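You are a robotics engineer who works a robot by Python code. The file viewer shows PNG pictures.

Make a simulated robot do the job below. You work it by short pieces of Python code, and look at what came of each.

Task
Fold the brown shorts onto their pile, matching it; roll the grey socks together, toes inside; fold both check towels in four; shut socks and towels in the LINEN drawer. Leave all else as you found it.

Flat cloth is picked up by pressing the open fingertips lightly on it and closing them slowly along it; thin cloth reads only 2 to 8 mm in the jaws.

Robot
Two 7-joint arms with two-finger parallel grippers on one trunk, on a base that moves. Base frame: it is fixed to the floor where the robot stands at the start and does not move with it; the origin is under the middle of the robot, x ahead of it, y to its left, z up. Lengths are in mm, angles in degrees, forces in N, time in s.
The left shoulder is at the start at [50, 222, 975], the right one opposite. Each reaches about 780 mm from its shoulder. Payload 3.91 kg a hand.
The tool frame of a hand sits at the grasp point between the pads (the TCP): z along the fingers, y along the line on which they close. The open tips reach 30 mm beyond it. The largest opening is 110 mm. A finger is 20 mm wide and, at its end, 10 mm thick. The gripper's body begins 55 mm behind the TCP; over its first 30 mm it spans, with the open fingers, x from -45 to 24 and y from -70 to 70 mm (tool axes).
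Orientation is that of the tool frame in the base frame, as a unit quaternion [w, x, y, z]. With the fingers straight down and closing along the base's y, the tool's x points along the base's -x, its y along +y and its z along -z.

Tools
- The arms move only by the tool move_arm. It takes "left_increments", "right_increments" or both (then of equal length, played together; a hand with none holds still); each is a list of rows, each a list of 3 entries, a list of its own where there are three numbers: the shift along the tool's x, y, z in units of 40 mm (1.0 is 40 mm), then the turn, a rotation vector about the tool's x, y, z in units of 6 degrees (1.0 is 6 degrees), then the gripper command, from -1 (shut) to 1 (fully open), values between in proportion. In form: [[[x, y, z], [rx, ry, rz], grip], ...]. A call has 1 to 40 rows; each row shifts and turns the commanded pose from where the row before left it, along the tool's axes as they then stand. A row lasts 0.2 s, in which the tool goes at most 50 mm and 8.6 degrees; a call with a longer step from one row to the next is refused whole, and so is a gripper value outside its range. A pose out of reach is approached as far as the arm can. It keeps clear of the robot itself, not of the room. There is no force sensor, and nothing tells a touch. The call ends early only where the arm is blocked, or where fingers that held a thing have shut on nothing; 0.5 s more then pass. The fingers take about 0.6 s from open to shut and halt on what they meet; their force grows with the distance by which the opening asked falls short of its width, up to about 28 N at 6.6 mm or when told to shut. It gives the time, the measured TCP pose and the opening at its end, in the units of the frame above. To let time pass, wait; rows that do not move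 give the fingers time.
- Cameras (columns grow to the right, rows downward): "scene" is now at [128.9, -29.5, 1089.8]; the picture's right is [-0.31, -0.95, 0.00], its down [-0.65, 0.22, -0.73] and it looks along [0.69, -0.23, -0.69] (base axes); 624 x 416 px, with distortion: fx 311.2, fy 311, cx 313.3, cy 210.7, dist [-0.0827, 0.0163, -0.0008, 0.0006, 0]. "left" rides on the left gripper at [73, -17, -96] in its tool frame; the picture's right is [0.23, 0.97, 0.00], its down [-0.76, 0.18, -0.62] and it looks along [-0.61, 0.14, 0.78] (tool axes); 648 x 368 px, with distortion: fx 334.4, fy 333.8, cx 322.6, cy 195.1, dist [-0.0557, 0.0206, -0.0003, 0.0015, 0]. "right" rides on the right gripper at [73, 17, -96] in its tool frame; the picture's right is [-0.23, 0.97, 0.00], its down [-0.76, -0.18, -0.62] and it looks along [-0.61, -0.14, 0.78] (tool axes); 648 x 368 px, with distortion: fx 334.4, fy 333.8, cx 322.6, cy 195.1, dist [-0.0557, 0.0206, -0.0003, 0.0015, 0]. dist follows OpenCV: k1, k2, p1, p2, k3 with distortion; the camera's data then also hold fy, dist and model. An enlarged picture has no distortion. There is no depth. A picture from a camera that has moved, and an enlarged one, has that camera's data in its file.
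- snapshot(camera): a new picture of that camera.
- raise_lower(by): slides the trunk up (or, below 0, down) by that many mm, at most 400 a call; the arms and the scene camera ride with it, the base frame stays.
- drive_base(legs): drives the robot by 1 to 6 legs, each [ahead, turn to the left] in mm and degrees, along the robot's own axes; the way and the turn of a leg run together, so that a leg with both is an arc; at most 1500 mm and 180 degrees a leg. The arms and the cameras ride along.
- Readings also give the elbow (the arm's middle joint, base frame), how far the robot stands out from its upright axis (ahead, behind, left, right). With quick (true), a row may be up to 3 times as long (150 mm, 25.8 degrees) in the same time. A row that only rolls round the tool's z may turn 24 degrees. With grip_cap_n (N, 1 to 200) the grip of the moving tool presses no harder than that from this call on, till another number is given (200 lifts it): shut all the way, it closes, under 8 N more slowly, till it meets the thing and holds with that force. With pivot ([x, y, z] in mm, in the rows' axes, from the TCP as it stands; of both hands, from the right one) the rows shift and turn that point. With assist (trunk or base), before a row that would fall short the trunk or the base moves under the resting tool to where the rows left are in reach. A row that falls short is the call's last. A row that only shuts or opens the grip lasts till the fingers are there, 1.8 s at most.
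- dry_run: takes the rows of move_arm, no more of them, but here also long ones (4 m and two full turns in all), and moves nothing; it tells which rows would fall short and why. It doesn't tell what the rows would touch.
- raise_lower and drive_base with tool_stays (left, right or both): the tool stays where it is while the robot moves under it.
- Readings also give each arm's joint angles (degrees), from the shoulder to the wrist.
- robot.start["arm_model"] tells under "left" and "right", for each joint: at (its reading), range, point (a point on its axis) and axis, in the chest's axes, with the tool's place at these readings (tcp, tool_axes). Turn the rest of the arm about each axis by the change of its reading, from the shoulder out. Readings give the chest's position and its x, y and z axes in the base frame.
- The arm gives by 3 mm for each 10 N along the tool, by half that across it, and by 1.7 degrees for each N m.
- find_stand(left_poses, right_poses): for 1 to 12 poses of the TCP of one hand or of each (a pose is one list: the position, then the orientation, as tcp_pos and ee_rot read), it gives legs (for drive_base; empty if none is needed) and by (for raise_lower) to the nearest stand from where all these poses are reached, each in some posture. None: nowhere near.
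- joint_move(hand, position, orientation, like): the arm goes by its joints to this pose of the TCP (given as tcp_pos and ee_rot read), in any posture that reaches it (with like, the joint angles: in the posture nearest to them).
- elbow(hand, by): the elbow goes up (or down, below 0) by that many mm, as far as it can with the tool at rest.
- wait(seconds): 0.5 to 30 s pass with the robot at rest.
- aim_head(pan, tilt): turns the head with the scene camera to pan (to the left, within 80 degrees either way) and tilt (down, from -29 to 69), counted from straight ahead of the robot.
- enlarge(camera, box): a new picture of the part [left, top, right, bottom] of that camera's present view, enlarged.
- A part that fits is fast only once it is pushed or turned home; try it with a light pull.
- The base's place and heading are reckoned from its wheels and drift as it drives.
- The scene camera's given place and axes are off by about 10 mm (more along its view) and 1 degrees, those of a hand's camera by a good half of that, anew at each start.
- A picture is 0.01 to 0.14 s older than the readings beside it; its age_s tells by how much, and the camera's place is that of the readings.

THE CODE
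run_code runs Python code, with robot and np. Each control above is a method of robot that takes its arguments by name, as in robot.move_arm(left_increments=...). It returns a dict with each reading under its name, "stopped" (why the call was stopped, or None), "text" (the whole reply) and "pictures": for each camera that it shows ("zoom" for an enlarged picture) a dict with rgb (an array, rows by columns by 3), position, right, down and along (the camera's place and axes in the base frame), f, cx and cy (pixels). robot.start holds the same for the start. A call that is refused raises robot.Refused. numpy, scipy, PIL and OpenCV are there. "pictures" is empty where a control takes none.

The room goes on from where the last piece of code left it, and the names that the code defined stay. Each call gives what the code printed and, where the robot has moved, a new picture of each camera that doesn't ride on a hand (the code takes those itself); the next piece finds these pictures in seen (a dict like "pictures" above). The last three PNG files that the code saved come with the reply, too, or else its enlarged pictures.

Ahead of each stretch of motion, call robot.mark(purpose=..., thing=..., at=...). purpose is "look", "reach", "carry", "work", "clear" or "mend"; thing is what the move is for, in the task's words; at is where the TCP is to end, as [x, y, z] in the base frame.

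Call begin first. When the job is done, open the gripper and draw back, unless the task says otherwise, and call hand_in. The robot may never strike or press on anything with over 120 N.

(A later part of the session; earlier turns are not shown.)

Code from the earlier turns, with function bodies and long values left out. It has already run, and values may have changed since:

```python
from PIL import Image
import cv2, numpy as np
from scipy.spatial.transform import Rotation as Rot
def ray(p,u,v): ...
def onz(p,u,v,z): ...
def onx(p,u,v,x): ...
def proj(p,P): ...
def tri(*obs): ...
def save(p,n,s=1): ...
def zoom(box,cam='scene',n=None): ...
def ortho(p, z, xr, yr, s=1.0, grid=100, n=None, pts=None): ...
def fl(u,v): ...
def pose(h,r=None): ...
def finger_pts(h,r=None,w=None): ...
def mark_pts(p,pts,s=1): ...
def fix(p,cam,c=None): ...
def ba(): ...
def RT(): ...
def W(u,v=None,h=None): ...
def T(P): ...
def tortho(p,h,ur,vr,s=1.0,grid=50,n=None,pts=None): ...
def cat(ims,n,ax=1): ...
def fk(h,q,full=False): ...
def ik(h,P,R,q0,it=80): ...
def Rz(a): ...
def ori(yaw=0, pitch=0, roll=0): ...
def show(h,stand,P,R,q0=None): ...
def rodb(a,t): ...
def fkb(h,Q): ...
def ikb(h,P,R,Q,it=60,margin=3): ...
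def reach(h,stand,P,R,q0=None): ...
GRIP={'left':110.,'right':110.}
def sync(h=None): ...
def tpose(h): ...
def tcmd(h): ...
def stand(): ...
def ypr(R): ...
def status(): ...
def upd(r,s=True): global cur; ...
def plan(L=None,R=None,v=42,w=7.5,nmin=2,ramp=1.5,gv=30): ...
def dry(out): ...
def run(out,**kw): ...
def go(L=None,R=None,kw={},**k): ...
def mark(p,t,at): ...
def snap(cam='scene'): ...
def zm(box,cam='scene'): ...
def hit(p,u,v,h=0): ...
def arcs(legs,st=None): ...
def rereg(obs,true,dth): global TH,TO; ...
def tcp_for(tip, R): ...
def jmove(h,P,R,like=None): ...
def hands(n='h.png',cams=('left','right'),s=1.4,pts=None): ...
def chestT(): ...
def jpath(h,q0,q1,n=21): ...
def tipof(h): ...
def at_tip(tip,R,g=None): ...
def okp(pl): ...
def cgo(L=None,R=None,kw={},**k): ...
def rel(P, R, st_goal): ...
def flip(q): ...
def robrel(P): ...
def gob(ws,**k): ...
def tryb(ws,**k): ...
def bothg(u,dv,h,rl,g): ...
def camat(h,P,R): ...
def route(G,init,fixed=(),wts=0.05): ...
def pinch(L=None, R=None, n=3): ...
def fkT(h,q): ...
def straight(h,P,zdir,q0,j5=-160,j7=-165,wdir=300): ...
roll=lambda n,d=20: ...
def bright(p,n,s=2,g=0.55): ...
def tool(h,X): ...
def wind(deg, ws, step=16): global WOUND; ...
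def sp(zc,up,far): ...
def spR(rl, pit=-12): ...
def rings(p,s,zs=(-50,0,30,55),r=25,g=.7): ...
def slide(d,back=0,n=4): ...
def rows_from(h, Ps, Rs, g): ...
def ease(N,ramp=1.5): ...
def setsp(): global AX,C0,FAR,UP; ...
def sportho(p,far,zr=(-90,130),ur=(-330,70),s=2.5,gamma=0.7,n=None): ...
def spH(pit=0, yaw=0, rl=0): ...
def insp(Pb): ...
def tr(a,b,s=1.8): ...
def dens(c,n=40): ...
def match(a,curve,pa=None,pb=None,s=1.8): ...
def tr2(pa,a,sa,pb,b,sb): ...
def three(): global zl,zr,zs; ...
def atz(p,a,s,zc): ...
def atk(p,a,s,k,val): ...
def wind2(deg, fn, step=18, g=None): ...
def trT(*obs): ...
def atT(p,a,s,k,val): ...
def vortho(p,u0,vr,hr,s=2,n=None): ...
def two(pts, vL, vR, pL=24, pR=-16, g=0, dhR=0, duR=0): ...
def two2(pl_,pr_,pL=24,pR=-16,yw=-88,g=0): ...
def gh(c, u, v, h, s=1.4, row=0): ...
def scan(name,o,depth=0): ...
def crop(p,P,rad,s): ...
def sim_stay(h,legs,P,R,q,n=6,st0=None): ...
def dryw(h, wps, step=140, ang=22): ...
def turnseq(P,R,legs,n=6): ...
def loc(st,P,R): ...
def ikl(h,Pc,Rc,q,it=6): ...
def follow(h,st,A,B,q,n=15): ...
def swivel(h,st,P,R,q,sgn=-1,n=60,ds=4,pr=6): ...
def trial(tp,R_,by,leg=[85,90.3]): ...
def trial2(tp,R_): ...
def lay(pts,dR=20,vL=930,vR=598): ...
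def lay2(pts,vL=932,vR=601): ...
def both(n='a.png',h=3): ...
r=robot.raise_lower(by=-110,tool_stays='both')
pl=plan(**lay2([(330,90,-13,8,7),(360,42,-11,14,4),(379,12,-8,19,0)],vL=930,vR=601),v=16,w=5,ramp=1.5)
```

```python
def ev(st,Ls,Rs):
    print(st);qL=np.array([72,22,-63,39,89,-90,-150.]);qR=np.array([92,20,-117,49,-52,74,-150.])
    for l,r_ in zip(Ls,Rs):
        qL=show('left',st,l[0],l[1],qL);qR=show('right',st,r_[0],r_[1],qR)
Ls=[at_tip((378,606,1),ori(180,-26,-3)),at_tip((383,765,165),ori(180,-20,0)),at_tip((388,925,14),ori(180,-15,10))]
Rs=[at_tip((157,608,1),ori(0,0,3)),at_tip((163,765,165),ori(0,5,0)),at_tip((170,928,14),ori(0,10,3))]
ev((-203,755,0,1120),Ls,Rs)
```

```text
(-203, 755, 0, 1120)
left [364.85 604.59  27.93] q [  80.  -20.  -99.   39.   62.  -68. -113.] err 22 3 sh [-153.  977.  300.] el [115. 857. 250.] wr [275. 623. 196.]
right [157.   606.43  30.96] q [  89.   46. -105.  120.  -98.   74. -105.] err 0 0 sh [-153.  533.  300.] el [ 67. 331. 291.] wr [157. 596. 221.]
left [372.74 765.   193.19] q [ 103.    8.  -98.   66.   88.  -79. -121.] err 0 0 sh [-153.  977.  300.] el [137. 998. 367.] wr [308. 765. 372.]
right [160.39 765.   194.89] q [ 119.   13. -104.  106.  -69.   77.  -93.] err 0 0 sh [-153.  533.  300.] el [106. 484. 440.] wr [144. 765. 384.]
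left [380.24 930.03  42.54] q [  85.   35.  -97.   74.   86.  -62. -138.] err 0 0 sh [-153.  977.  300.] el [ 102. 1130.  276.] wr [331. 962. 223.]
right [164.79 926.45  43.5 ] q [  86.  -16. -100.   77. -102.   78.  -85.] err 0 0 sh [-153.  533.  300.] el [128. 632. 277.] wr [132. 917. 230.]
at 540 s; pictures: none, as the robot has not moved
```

```python
for st_,pp in (((-203,755,0,1120),-36),((-183,755,0,1120),-29),((-185,754,-3,1120),-26),((-185,754,-3,1060),-26)):
    Ls=[at_tip((378,606,1),ori(180,pp,-3)),at_tip((388,925,14),ori(180,-15,10))]
    Rs=[at_tip((157,608,1),ori(0,0,3)),at_tip((170,928,14),ori(0,10,3))]
    ev(st_,Ls,Rs)
```

```text
(-203, 755, 0, 1120)
left [360.37 604.73  25.24] q [  73.  -20.  -90.   44.   39.  -71. -108.] err 6 1 sh [-153.  977.  300.] el [108. 857. 220.] wr [245. 606. 179.]
right [157.   606.43  30.96] q [  90.   46. -106.  120.  -98.   73. -105.] err 0 0 sh [-153.  533.  300.] el [ 68. 332. 294.] wr [157. 596. 221.]
left [380.24 930.03  42.54] q [  74.   34.  -78.   74.   75.  -71. -139.] err 0 0 sh [-153.  977.  300.] el [  95. 1128.  233.] wr [331. 962. 223.]
right [164.79 926.45  43.5 ] q [  85.  -15.  -99.   77. -103.   79.  -85.] err 0 0 sh [-153.  533.  300.] el [127. 631. 275.] wr [132. 917. 230.]
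(-183, 755, 0, 1120)
left [363.46 604.63  27.2 ] q [  75.  -20.  -90.   45.   48.  -74. -110.] err 5 1 sh [-133.  977.  300.] el [131. 857. 230.] wr [267. 605. 193.]
right [157.   606.43  30.96] q [  88.   48. -105.  125. -100.   75. -102.] err 0 0 sh [-133.  533.  300.] el [ 81. 326. 287.] wr [157. 596. 221.]
left [380.24 930.03  42.54] q [  75.   38.  -81.   81.   75.  -70. -135.] err 0 0 sh [-133.  977.  300.] el [ 107. 1143.  239.] wr [331. 962. 223.]
right [164.79 926.45  43.5 ] q [  86.  -16.  -99.   81. -103.   80.  -81.] err 0 0 sh [-133.  533.  300.] el [147. 632. 276.] wr [132. 917. 230.]
(-185, 754, -3, 1120)
left [364.85 604.59  27.93] q [  74.  -19.  -85.   41.   48.  -77. -114.] err 0 0 sh [-123.  973.  300.] el [135. 842. 227.] wr [282. 596. 198.]
right [157.   606.43  30.96] q [  89.   43. -105.  122.  -99.   74. -103.] err 0 0 sh [-147.  529.  300.] el [ 74. 329. 290.] wr [157. 596. 221.]
left [380.24 930.03  42.54] q [  74.   42.  -80.   84.   75.  -70. -134.] err 0 0 sh [-123.  973.  300.] el [ 111. 1148.  240.] wr [331. 962. 223.]
right [164.79 926.45  43.5 ] q [  84.  -19.  -98.   77. -105.   81.  -84.] err 0 0 sh [-147.  529.  300.] el [132. 630. 268.] wr [132. 917. 230.]
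(-185, 754, -3, 1060)
left [364.85 604.59  27.93] q [  82.  -18.  -85.   46.   54.  -82. -113.] err 0 0 sh [-123.  973.  240.] el [146. 850. 202.] wr [282. 596. 198.]
right [157.   606.43  30.96] q [ 100.   44. -105.  124.  -88.   76. -104.] err 0 0 sh [-147.  529.  240.] el [ 69. 327. 275.] wr [157. 596. 221.]
left [380.24 930.03  42.54] q [  82.   44.  -81.   86.   80.  -75. -133.] err 0 0 sh [-123.  973.  240.] el [ 114. 1152.  211.] wr [331. 962. 223.]
right [164.79 926.45  43.5 ] q [ 96. -19. -97.  79. -93.  80. -84.] err 0 0 sh [-147.  529.  240.] el [133. 630. 268.] wr [132. 917. 230.]
at 540 s; pictures: none, as the robot has not moved
```

```python
def dry2(Ls,Rs,step=100,ang=20):
    S={'left':tcmd('left'),'right':tcmd('right')};rows={'left':[],'right':[]};idx=[]
    for l,r_ in zip(Ls,Rs):
        G={'left':l,'right':r_};n=1
        for h in S:
            rv=Rot.from_matrix(S[h][1].T@G[h][1]).as_rotvec(degrees=True);n=int(max(n,np.ceil(np.linalg.norm(G[h][0]-S[h][0])/step),np.ceil(np.linalg.norm(rv)/ang)))
        for h in S:
            P,R=S[h];P2,R2=G[h][:2];rv=Rot.from_matrix(R.T@R2).as_rotvec(degrees=True);g=G[h][2] if len(G[h])>2 and G[h][2] is not None else GRIP[h]
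            for i in range(n):
                Ri=R@Rot.from_rotvec(rv*i/n,degrees=True).as_matrix();rows[h].append([(Ri.T@(P2-P)/n/40).tolist(),(rv/n/6).tolist(),float(g/55-1)])
            S[h]=(np.array(P2,float),R2)
        idx.append(len(rows['left']))
    return idx,robot.dry_run(left_increments=rows['left'][:40],right_increments=rows['right'][:40])['text']
def seqs(pp,ul=372):
    Ls=[at_tip((410,930,12),ori(-88,24,0),22),at_tip((400,880,80),ori(240,0,10),30),at_tip((375,680,90),ori(185,pp,0),40),at_tip((ul,601,1),ori(180,pp,-3),40),at_tip((ul,612,1),ori(180,pp,-3),0),at_tip((ul+5,765,165),ori(180,pp+5,0),0),at_tip((ul+11,925,14),ori(180,pp+8,10),0),at_tip((ul+11,960,14),ori(180,pp+8,10),22)]
    Rs=[at_tip((392,601,12),ori(-90,-16,0),22),at_tip((330,560,80),ori(-60,-10,0),30),at_tip((190,590,90),ori(-10,0,0),40),at_tip((157,603,1),ori(0,0,3),40),at_tip((157,614,1),ori(0,0,3),0),at_tip((163,765,165),ori(0,5,0),0),at_tip((170,925,14),ori(0,10,3),0),at_tip((170,958,14),ori(0,10,12),22)]
    return Ls,Rs
for pp in (-28,-34,-38): print(pp,dry2(*seqs(pp)))
```

```text
-28 ([1, 3, 6, 8, 9, 12, 15, 16], 'left hand would fall short: row 8, 9 (row 8: joint 2 at its end (1 is at the shoulder); short by 17.0 mm and 1.0 degrees; another posture of the arm reaches the last pose; with assist the robot looks for a place from which the rows are in reach)')
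-34 ([1, 3, 7, 9, 10, 13, 16, 17], 'every row is in reach')
-38 ([1, 3, 7, 9, 10, 13, 16, 17], 'every row is in reach')
at 540 s; pictures: scene
```

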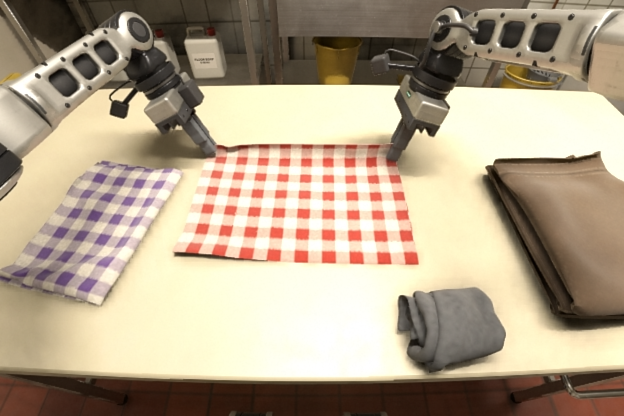

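```python
mark('clear','red check towel',(400,765,70))
go(L=[at_tip((381,930,11),ori(-88,24,-7),20)],R=[at_tip((362,601,11),ori(-90,-16,-7),22)],gv=12,ramp=0.01)
pl=plan(L=[at_tip((409,930,11),ori(-88,23,0),22),at_tip((412,915,45),ori(265,18,6),26)],R=[at_tip((398,601,11),ori(-90,-16,0),22),at_tip((400,590,45),ori(-85,-14,4),26)],v=[16,25],ramp=1)
if okp(pl): run(pl)
p=snap('scene');tortho(p,3,(80,450),(500,1020),2,20,n='c.png')
mark('reach','red check towel',(265,600,35))
pl=plan(L=[at_tip((395,820,90),ori(225,-8,5),35),at_tip((372,606,55),ori(180,-34,-3),42)],R=[at_tip((290,555,95),ori(-45,0,3),35),at_tip((163,600,60),ori(0,12,3),42)],v=38)
if okp(pl): run(pl)
status();p=snap('scene');ps=hands('b.png',['left','right'],1)
a=tortho(snap('left'),3,(310,430),(530,670),4,10);b=tortho(snap('right'),3,(100,220),(530,670),4,10)
im=Image.new('RGB',(a.width*2,a.height));im.paste(a,(0,0));im.paste(b,(a.width,0));im.save('a.png')
```

```text
t 545.9 stand [-203.2, 755.2, -0.3, 1118.9] stopped: None
  left [355.66 604.99  78.1 ] ypr [-179.98  -34.05   -3.5 ] w 41.2 cmd-meas [-0.44 -0.29  1.74] q [  84.  -21.  -95.   45.   54.  -75. -108.] el [116.48 850.07 267.  ]
  right [156.66 598.4   88.9 ] ypr [-0.05 12.18  3.07] w 41.2 cmd-meas [0.1  0.06 0.4 ] q [ 116.   45. -124.  131.  -99.   62.  -94.] el [ 50.7 331.1 386. ]
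at 546 s; pictures: scene, c.png, b.png, a.png
```

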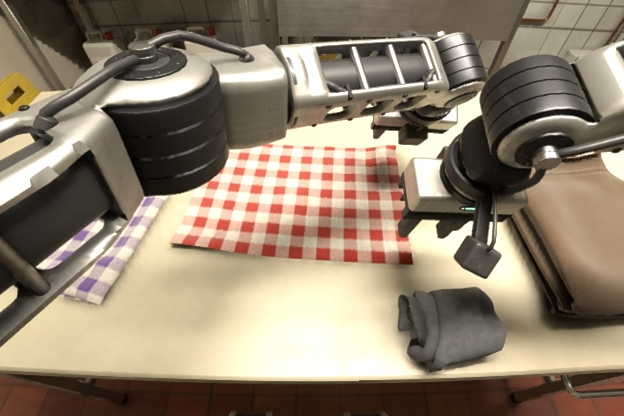

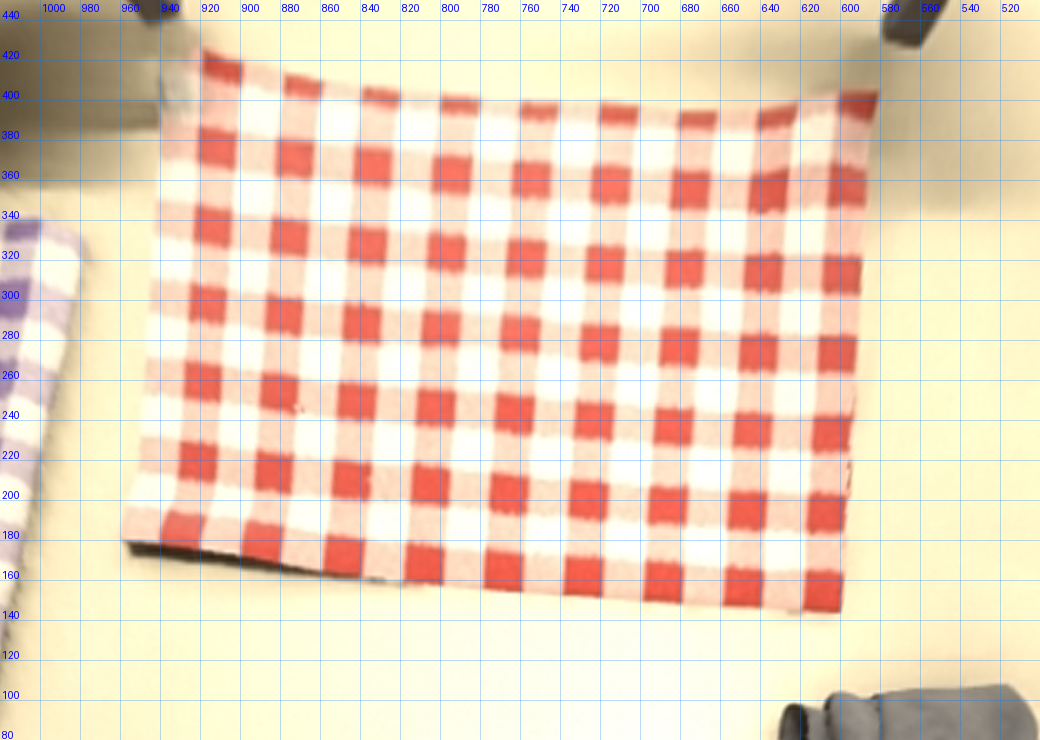

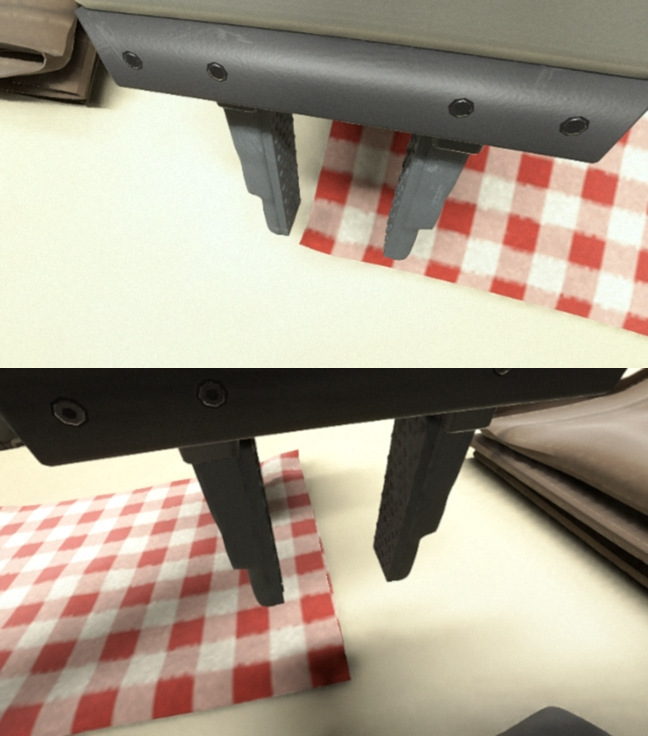

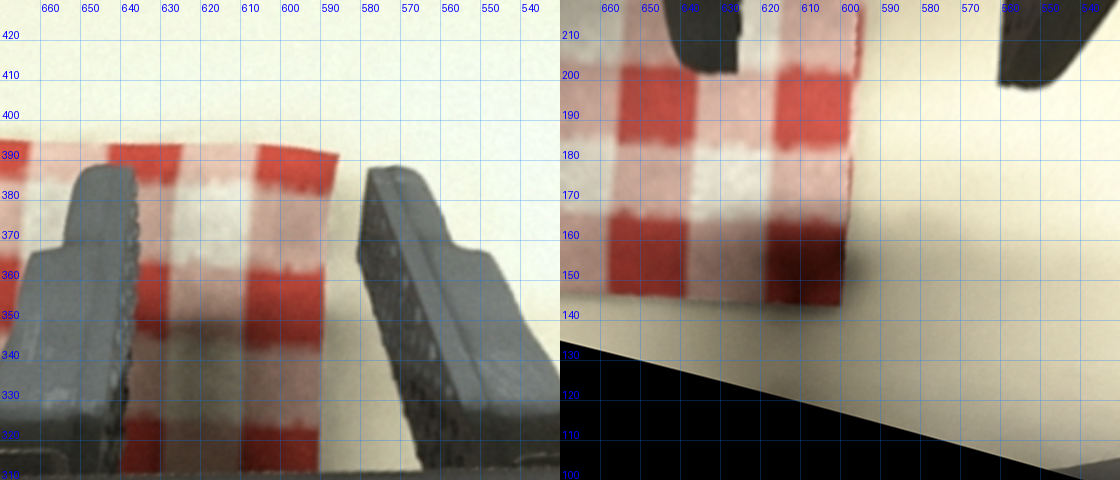

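```python
RL=ori(177,-34,-3.5);RR=ori(-3.5,12,3.5)
gl=np.array([367,604,4.5]);gr=np.array([161,614,1.8]);ax=np.array([0.072,0.997,0])
print(dry2([at_tip(gl,RL,42),at_tip(gl+12*ax,RL,0),at_tip((380,765,165),ori(176,-29,0),0),at_tip((392,920,14),ori(176,-26,10),0),at_tip((394,950,14),ori(176,-26,10),22)],
           [at_tip(gr,RR,42),at_tip(gr+12*ax,RR,0),at_tip((174,775,165),ori(-4,12,0),0),at_tip((186,932,14),ori(-4,12,3),0),at_tip((188,962,14),ori(-4,12,12),22)]))
pl=plan(L=[at_tip(gl+[0,0,12],RL,42),at_tip(gl,RL,42)],R=[at_tip(gr+[0,0,12],RR,42),at_tip(gr,RR,42)],v=[28,9])
if okp(pl): run(pl)
status();ps=hands('b.png',['left','right'],2)
```

```text
([1, 2, 5, 8, 9], 'every row is in reach')
t 547.1 stand [-203.2, 755.2, -0.3, 1119.2] stopped: None
  left [350.66 603.98  31.7 ] ypr [177.05 -34.45  -3.26] w 40.9 cmd-meas [-0.49 -0.62 -2.38] q [  78.  -20.  -98.   45.   50.  -69. -108.] el [112.19 851.32 241.  ]
  right [154.74 612.99  33.1 ] ypr [-3.74 12.2   3.36] w 41.6 cmd-meas [-0.07 -0.4  -2.01] q [ 106.   39. -126.  128. -110.   59.  -82.] el [ 79.17 353.52 355.  ]
at 547 s; pictures: scene, b.png
```

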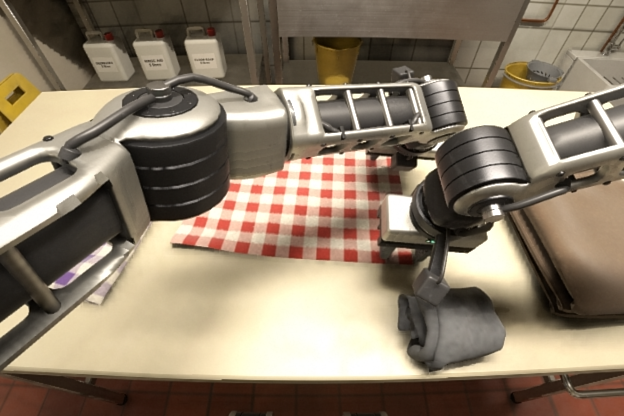

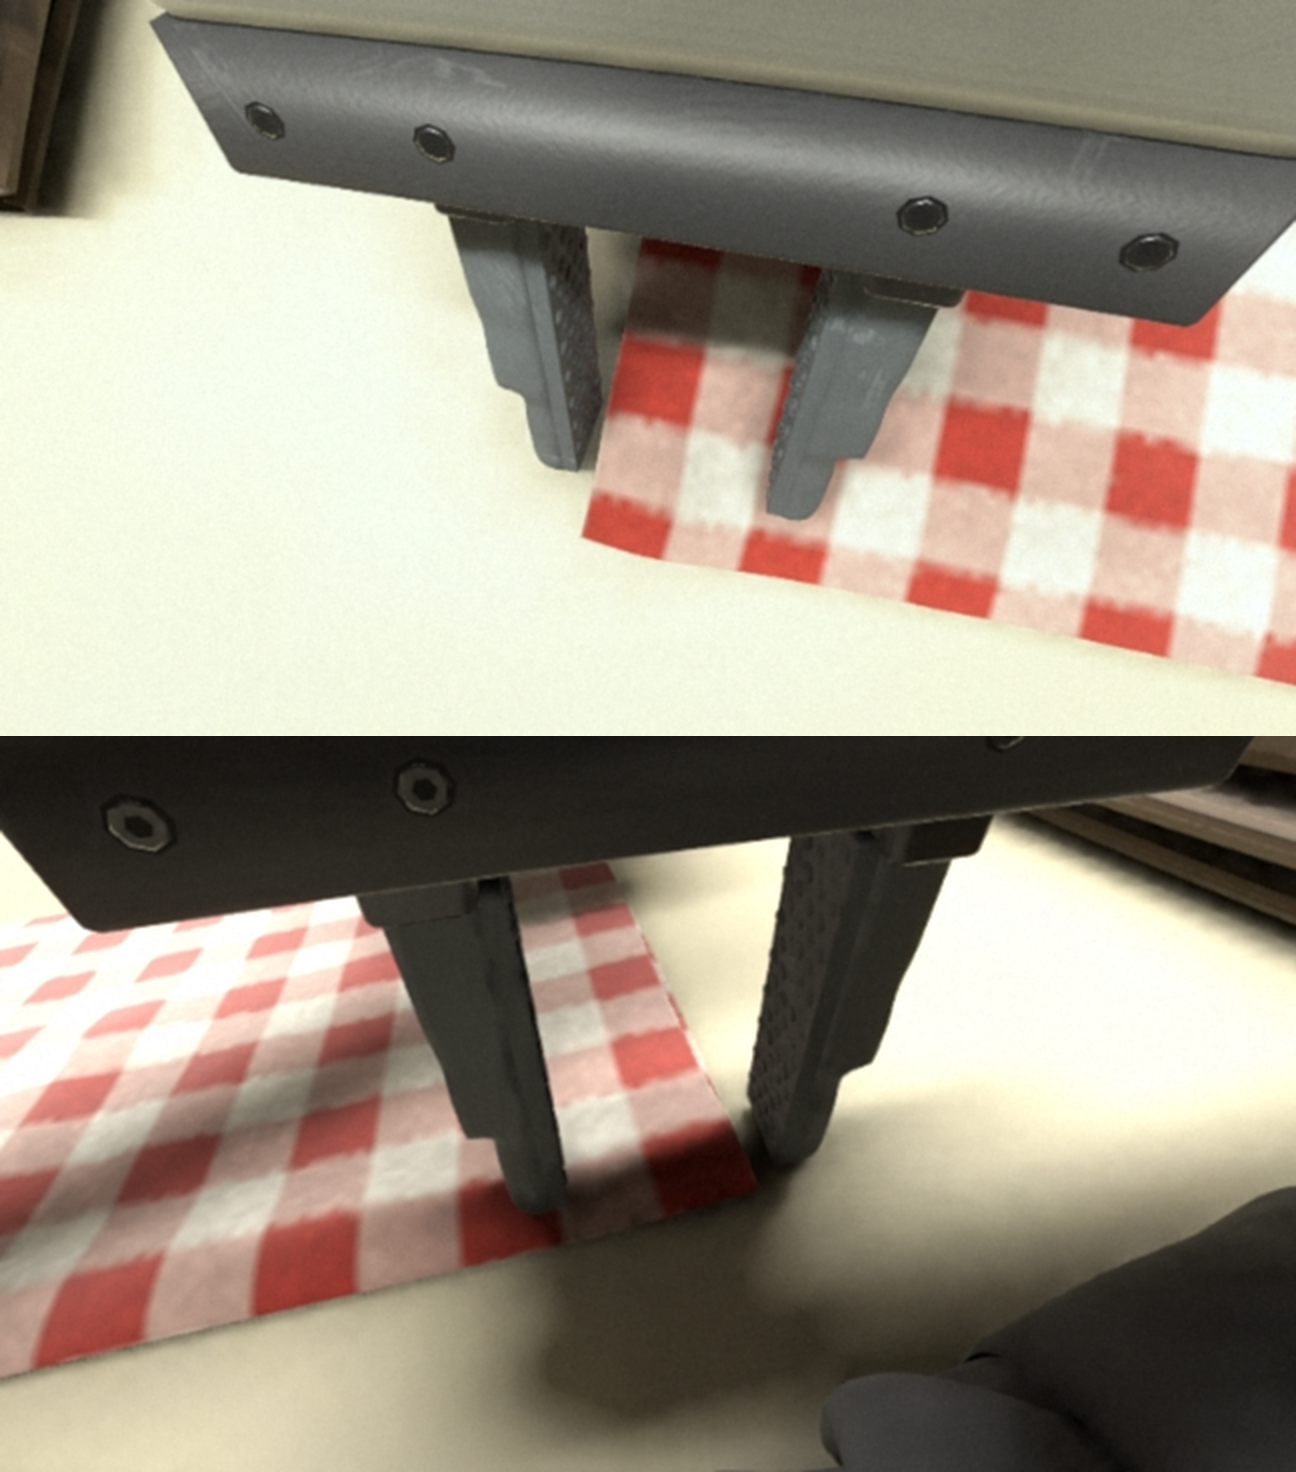

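```python
mark('work','red check towel',(290,935,40))
pinch(L=12*ax,R=12*ax,n=5);status()
ps=hands('a.png',['left','right'],2)
pl=plan(L=[at_tip(gl+12*ax+[0,0,8],RL,0),at_tip(gl+38*ax+[0,0,42],ori(177,-33,0),0)],R=[at_tip(gr+12*ax+[0,0,8],RR,0),at_tip(gr+38*ax+[0,0,42],ori(-3.5,12,0),0)],v=18)
if okp(pl): run(pl)
status();ps=hands('b.png',['left','right'],2)
```

```text
t 548.8 stand [-203.1, 755.1, -0.3, 1118.9] stopped: None
  left [351.76 614.24  31.6 ] ypr [177.3  -34.38  -3.66] w 10.9 cmd-meas [-0.72  1.09 -2.28] q [  78.  -18.  -98.   48.   50.  -70. -107.] el [118.1  863.57 241.  ]
  right [155.86 624.78  32.6 ] ypr [-3.49 12.07  3.55] w 10.9 cmd-meas [-0.33 -0.22 -1.51] q [ 106.   37. -125.  128. -110.   60.  -82.] el [ 86.6  362.99 354.  ]
t 551.1 stand [-203.2, 755.2, -0.3, 1120.2] stopped: None
  left [354.6  643.51  69.3 ] ypr [177.19 -32.92  -0.39] w 10.2 cmd-meas [-1.18 -0.77  2.36] q [  82.   -8.  -94.   61.   53.  -73. -106.] el [136.05 910.51 260.  ]
  right [157.67 652.44  73.2 ] ypr [-3.51 12.15 -0.04] w 10.6 cmd-meas [-0.16 -0.17 -0.06] q [ 110.   30. -120.  126. -100.   65.  -81.] el [ 98.98 395.72 384.  ]
at 551 s; pictures: scene, a.png, b.png
```

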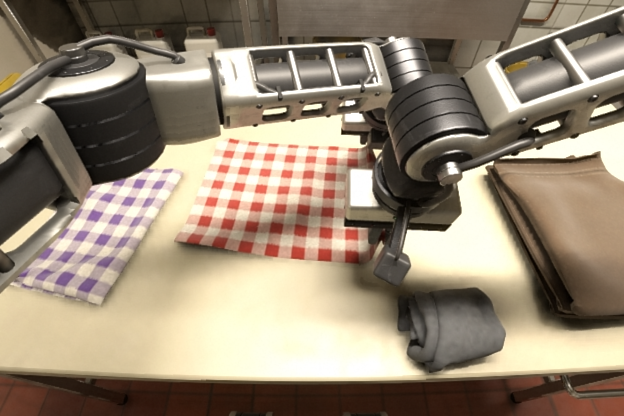

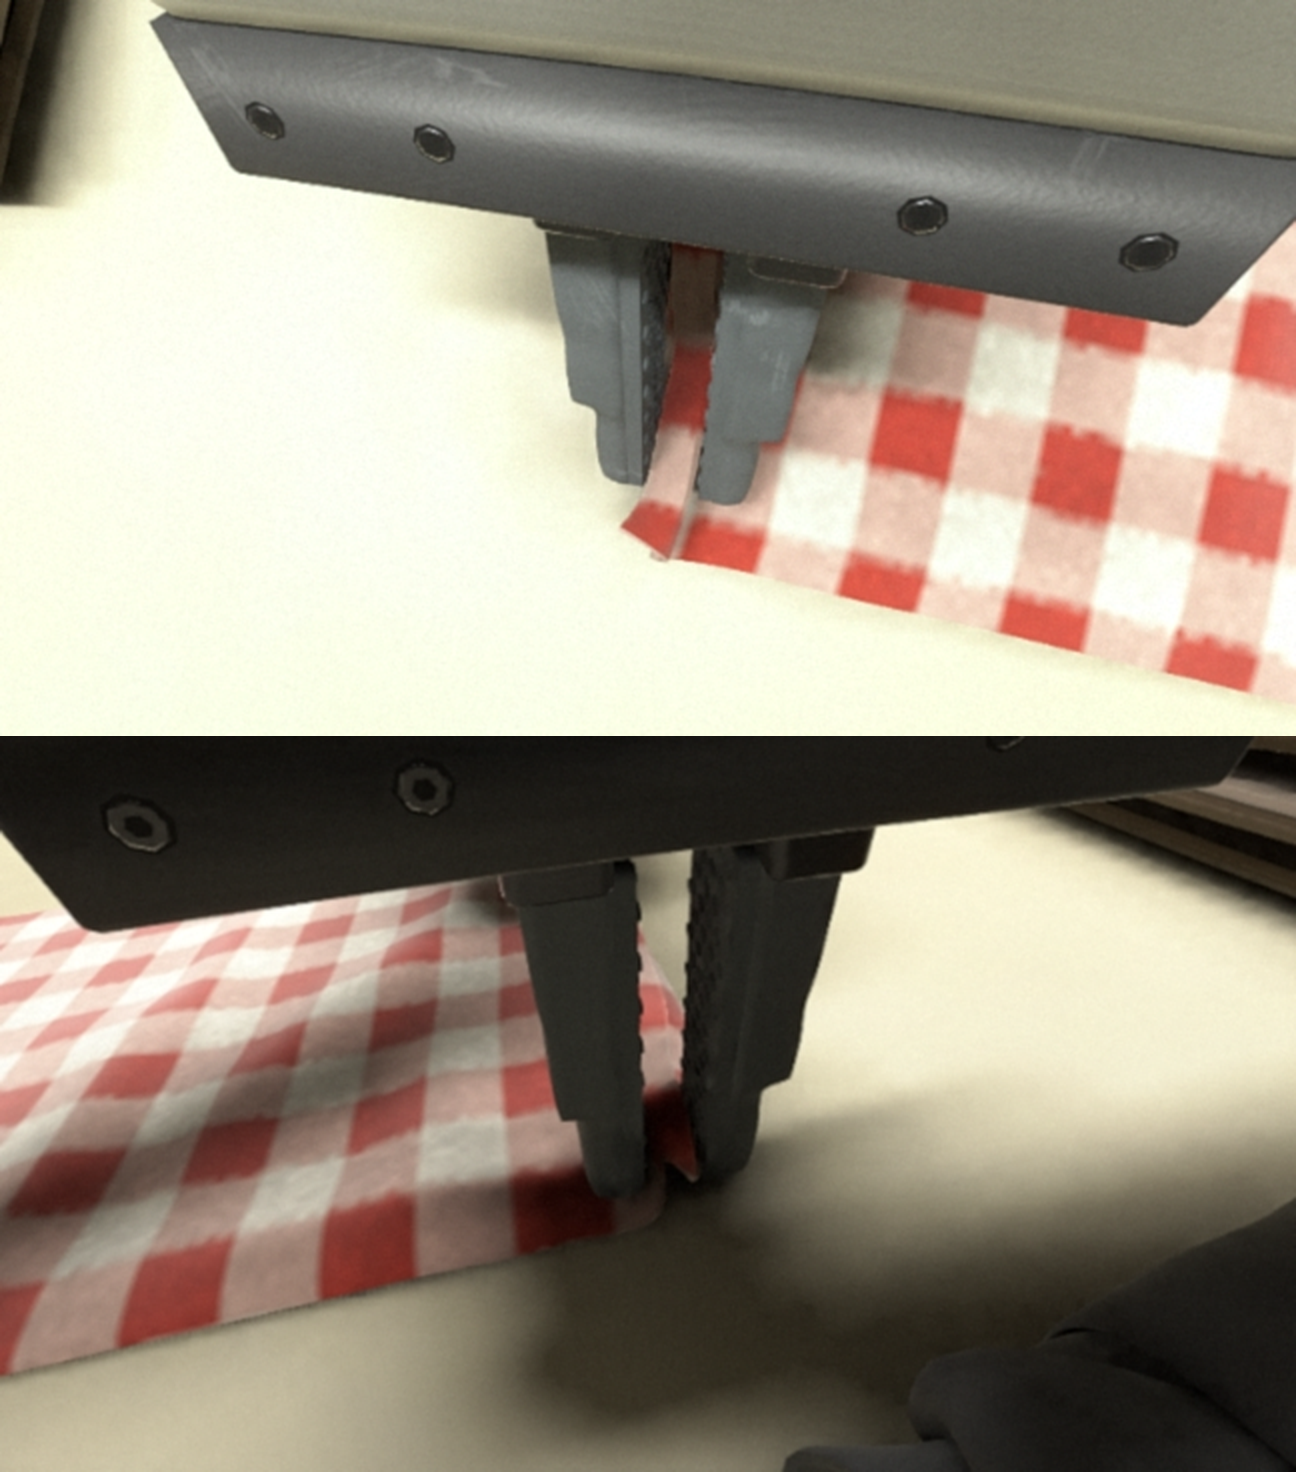

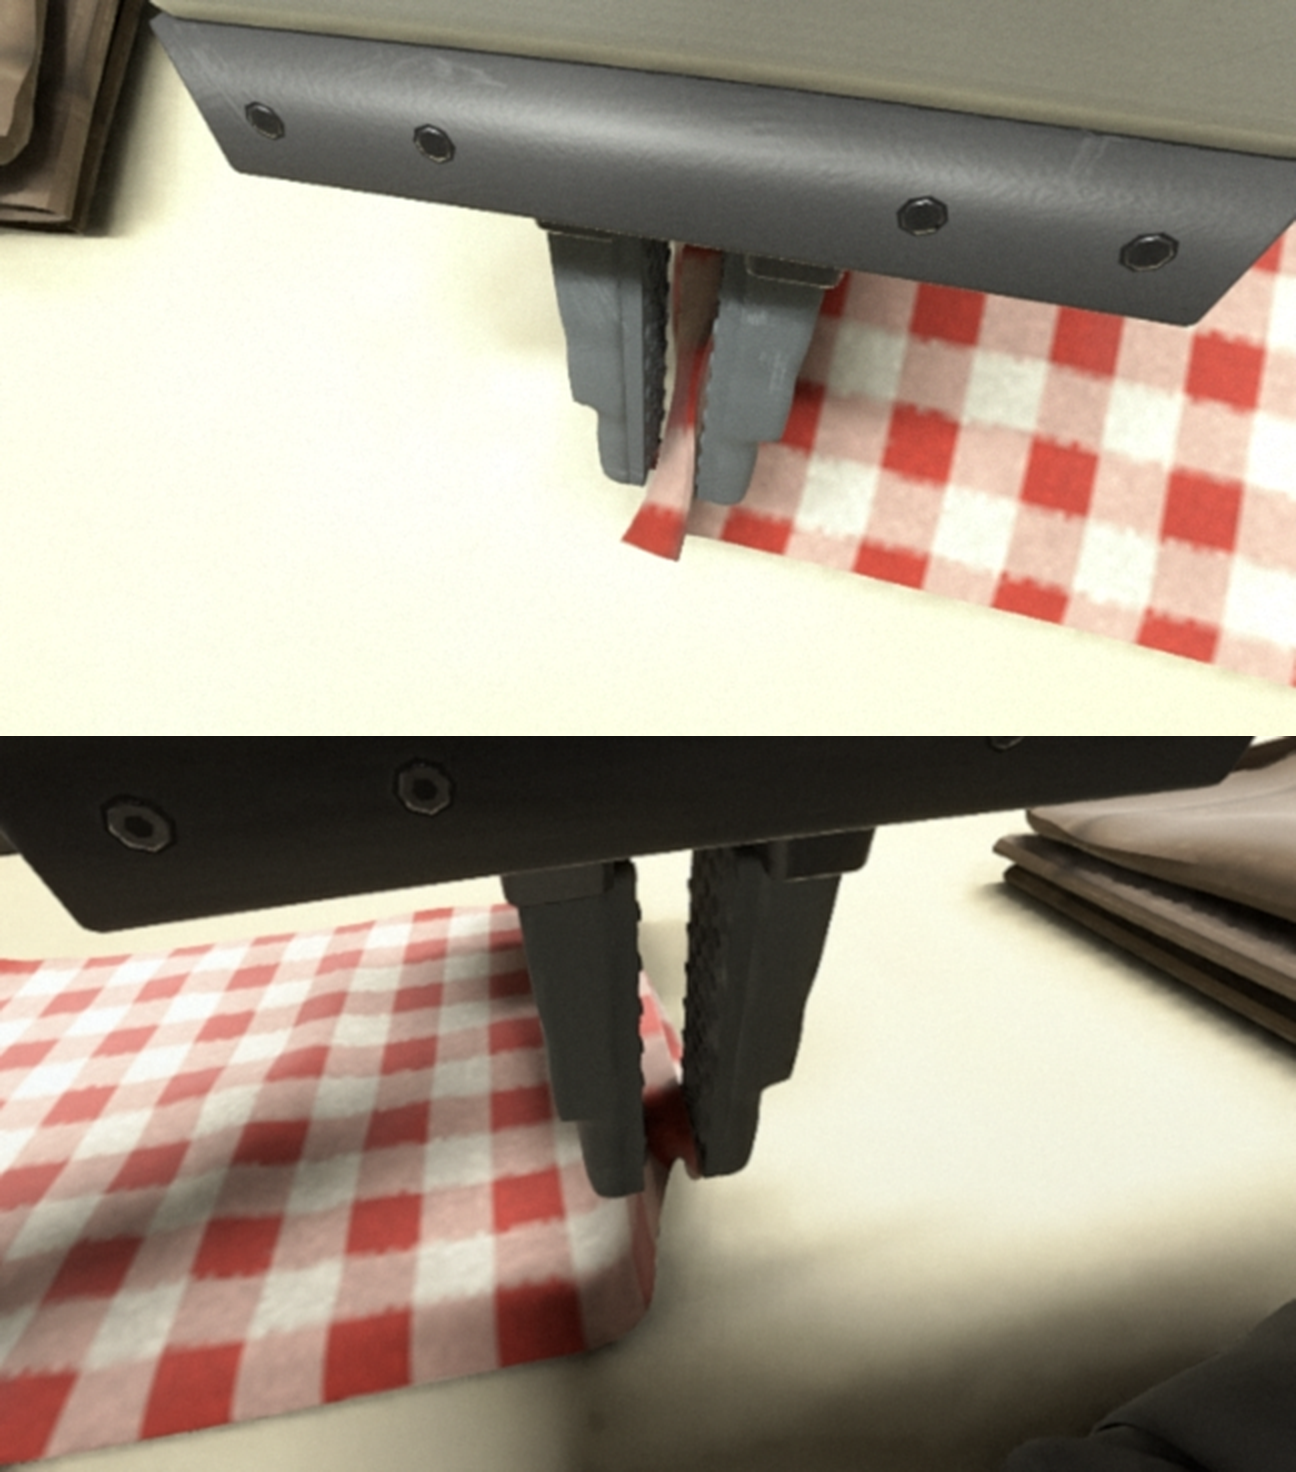

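```python
eL=gl-15*ax;eL[2]=4;eR=gr-15*ax;eR[2]=0
def f2(pts,dsL=0,dsR=0,duL=0,duR=0,g=0):
    L=[at_tip(eL+(s+dsL)*ax+[duL,0,h],ori(176.5,pl_,r_),g) for s,h,r_,pl_ in pts]
    R=[at_tip(eR+(s+dsR)*ax+[duR,0,h],ori(-3.5,12,-0.3*r_),g) for s,h,r_,pl_ in pts]
    return dict(L=L,R=R)
pl=plan(**f2([(118,110,0,-31),(172,152,2,-29),(224,116,6,-27),(272,68,10,-26)]),v=22,ramp=2)
if okp(pl): run(pl)
status();p=snap('scene');ps=hands('b.png',['left','right'],1)
a=tortho(snap('left'),5,(300,460),(740,1000),3.5,20);b=tortho(snap('right'),5,(120,280),(740,1000),3.5,20)
im=Image.new('RGB',(a.width,a.height*2));im.paste(a,(0,0));im.paste(b,(0,a.height));im.save('a.png')
tortho(p,5,(80,470),(650,1050),2,20,n='c.png')
```

```text
t 554.8 stand [-203.1, 755.1, -0.3, 1120.2] stopped: None
  left [372.47 866.34  96.7 ] ypr [176.92 -25.97   9.6 ] w 10.2 cmd-meas [ 0.2  -0.63  1.85] q [  81.   33.  -84.   87.   67.  -68. -124.] el [ 105.24 1120.37  263.  ]
  right [174.28 872.09  97.1 ] ypr [-3.68 11.9  -2.72] w 10.6 cmd-meas [-0.91  0.05  0.2 ] q [ 108.  -12. -110.   85.  -82.   73.  -82.] el [121.85 612.23 380.  ]
at 555 s; pictures: scene, b.png, a.png, c.png
```

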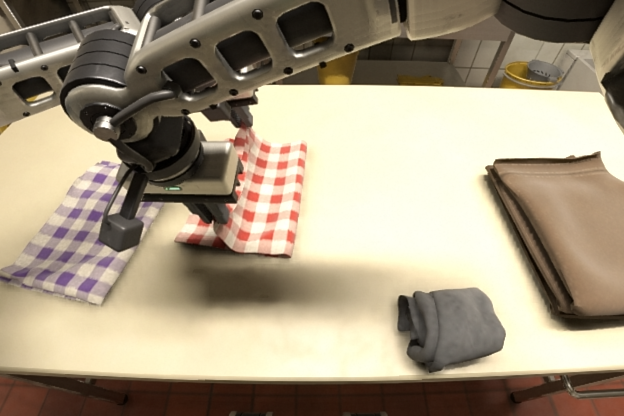

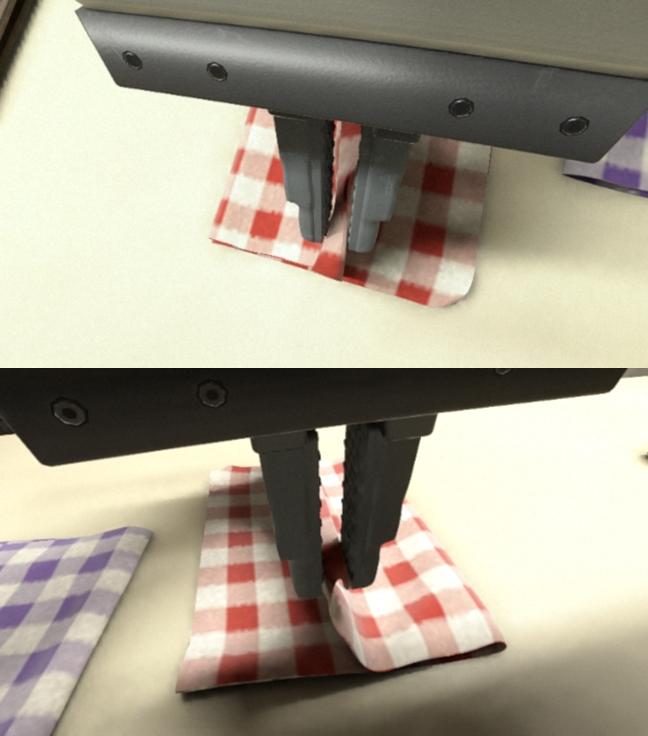

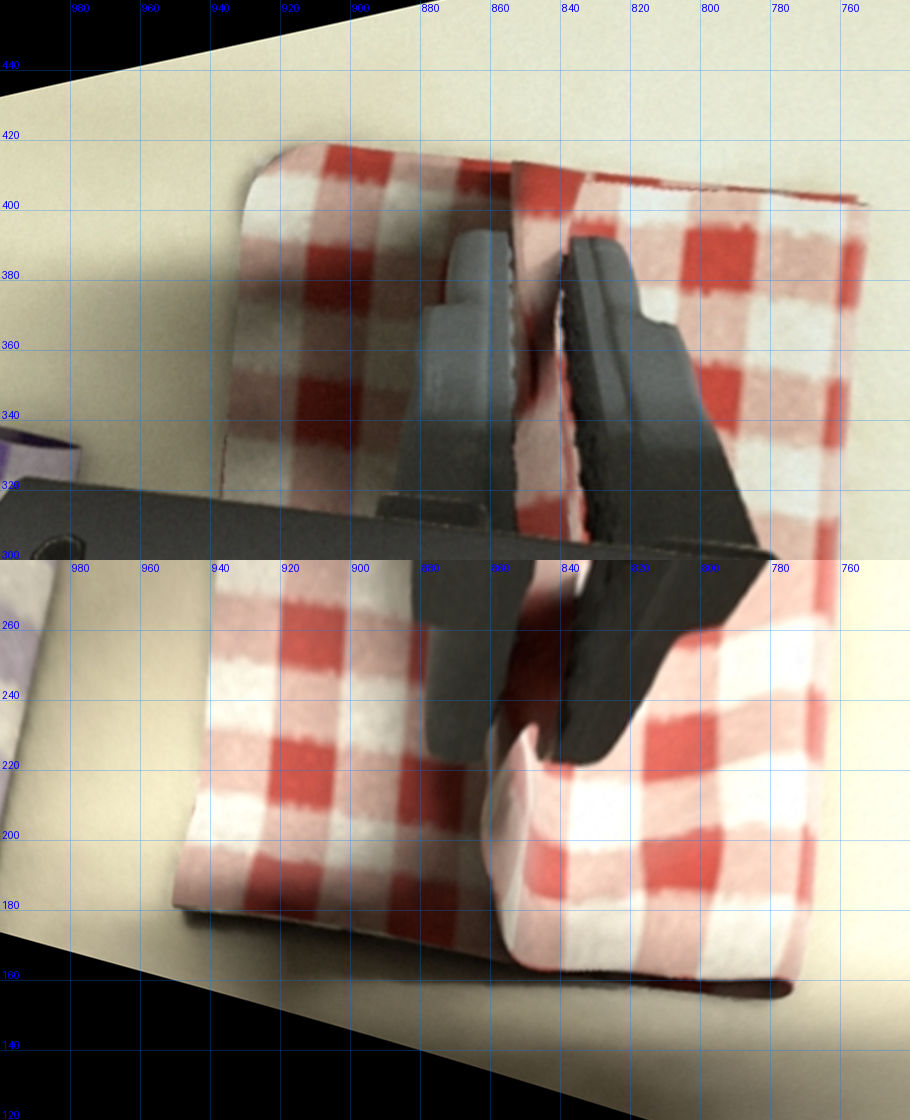

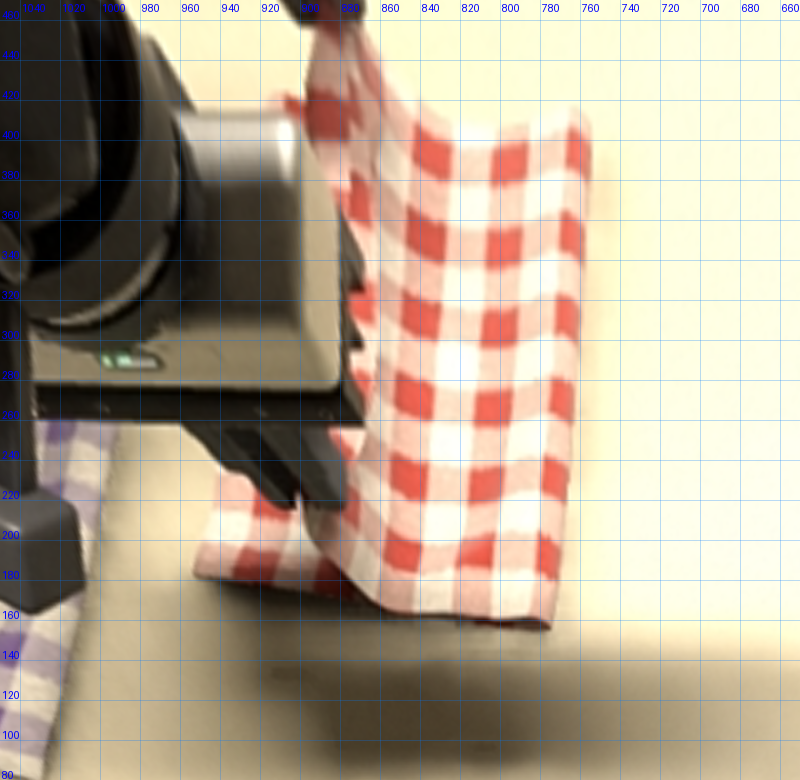

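```python
pl=plan(**f2([(286,66,11,-26),(304,41,12,-26),(318,15,12,-26)],duL=1,duR=2,dsR=2),v=14,ramp=1.5)
if okp(pl): run(pl)
status();p=snap('scene');ps=hands('b.png',['left','right'],1)
def two_o(n='a.png',h=6):
    a=tortho(snap('left'),h,(300,460),(740,1000),3.5,20);b=tortho(snap('right'),h,(120,280),(740,1000),3.5,20)
    im=Image.new('RGB',(a.width,a.height*2));im.paste(a,(0,0));im.paste(b,(0,a.height));im.save(n)
two_o()
tortho(p,6,(80,470),(650,1050),2,20,n='c.png')
```

```text
t 557.5 stand [-203.2, 755.2, -0.3, 1121.9] stopped: None
  left [376.97 913.39  44.8 ] ypr [176.5  -26.09  11.76] w 10.2 cmd-meas [ 0.06 -0.9   0.57] q [  76.   39.  -86.   85.   68.  -58. -131.] el [  84.34 1146.07  244.  ]
  right [180.21 920.32  44.2 ] ypr [-3.64 11.87 -3.43] w 10.6 cmd-meas [-1.36 -0.01  0.09] q [  95.  -23. -111.   69.  -89.   75.  -85.] el [114.12 660.63 319.  ]
at 558 s; pictures: scene, b.png, a.png, c.png
```

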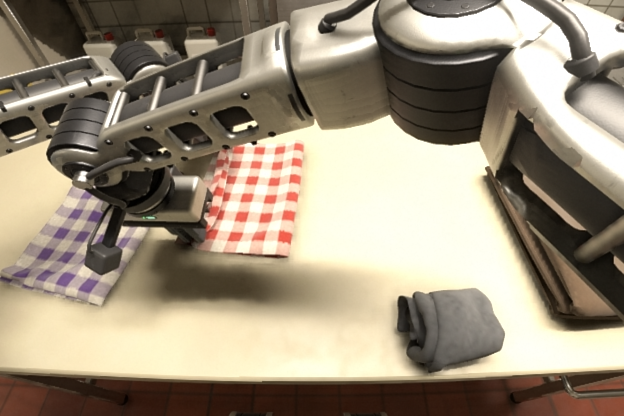

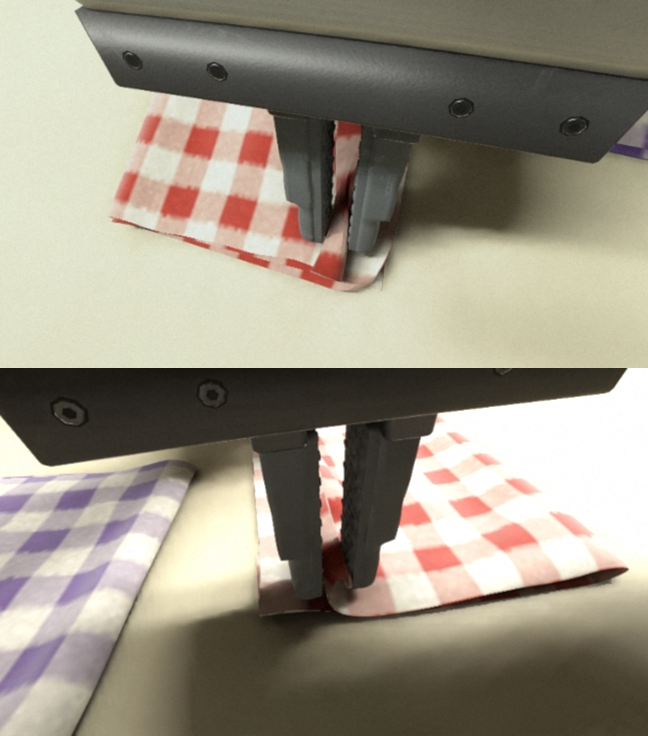

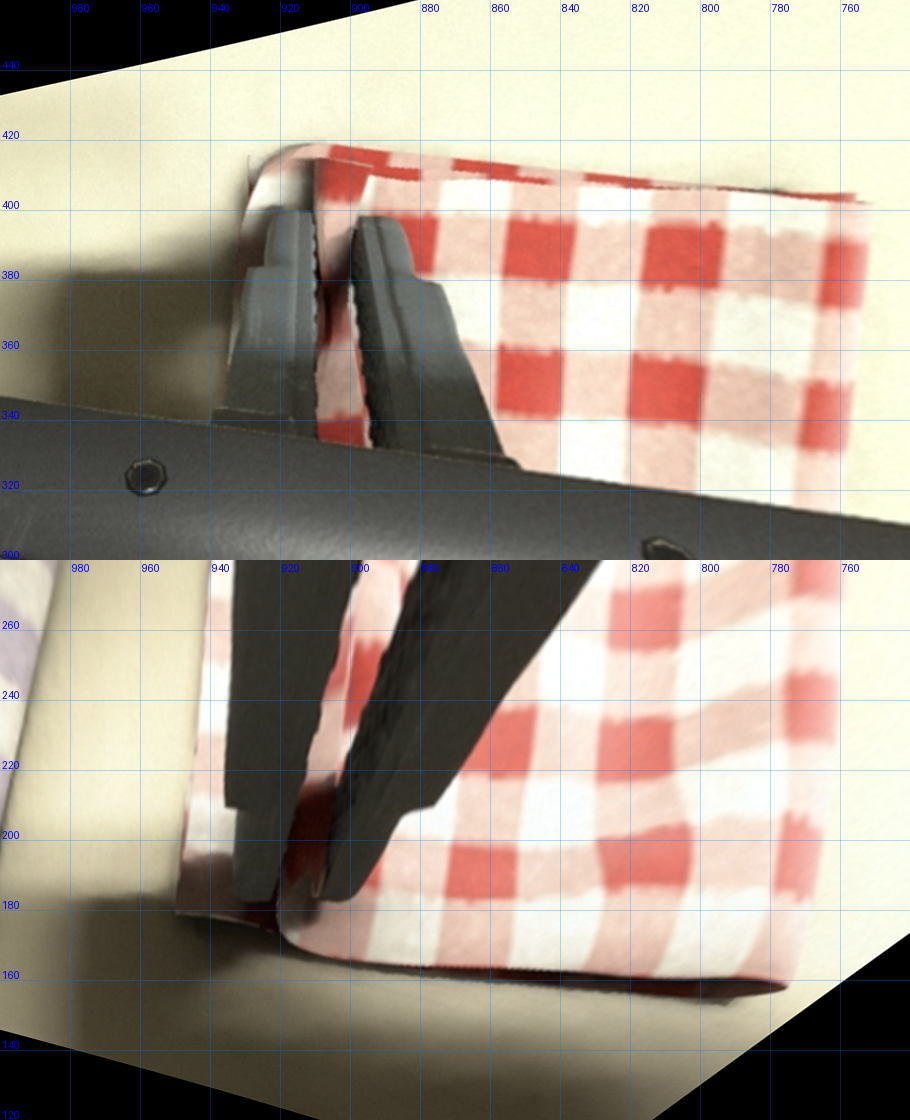

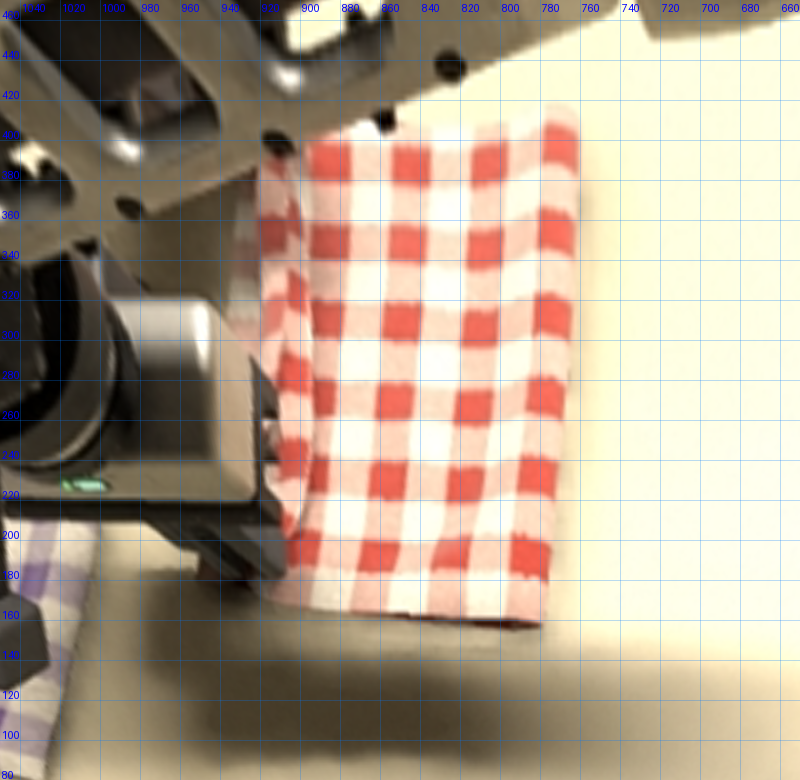

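```python
mark('clear','red check towel',(290,945,70))
go(L=[(None,None,28)],R=[(None,None,28)],gv=10,ramp=0.01)
status();p=snap('scene');ps=hands('b.png',['left','right'],2)
z=zm([170,130,320,270],'scene');save(z,'a.png',2)
```

```text
t 563.1 stand [-203.2, 755.2, -0.3, 1121.9] stopped: None
  left [377.07 913.41  44.9 ] ypr [176.5  -26.09  11.76] w 28.4 cmd-meas [-0.04 -0.92  0.47] q [  76.   39.  -86.   85.   68.  -58. -131.] el [  84.34 1146.07  244.  ]
  right [180.21 920.32  44.2 ] ypr [-3.64 11.99 -3.41] w 27.7 cmd-meas [-1.36 -0.01  0.09] q [  95.  -23. -111.   69.  -89.   75.  -85.] el [114.12 660.63 319.  ]
at 563 s; pictures: scene, b.png, a.png
```

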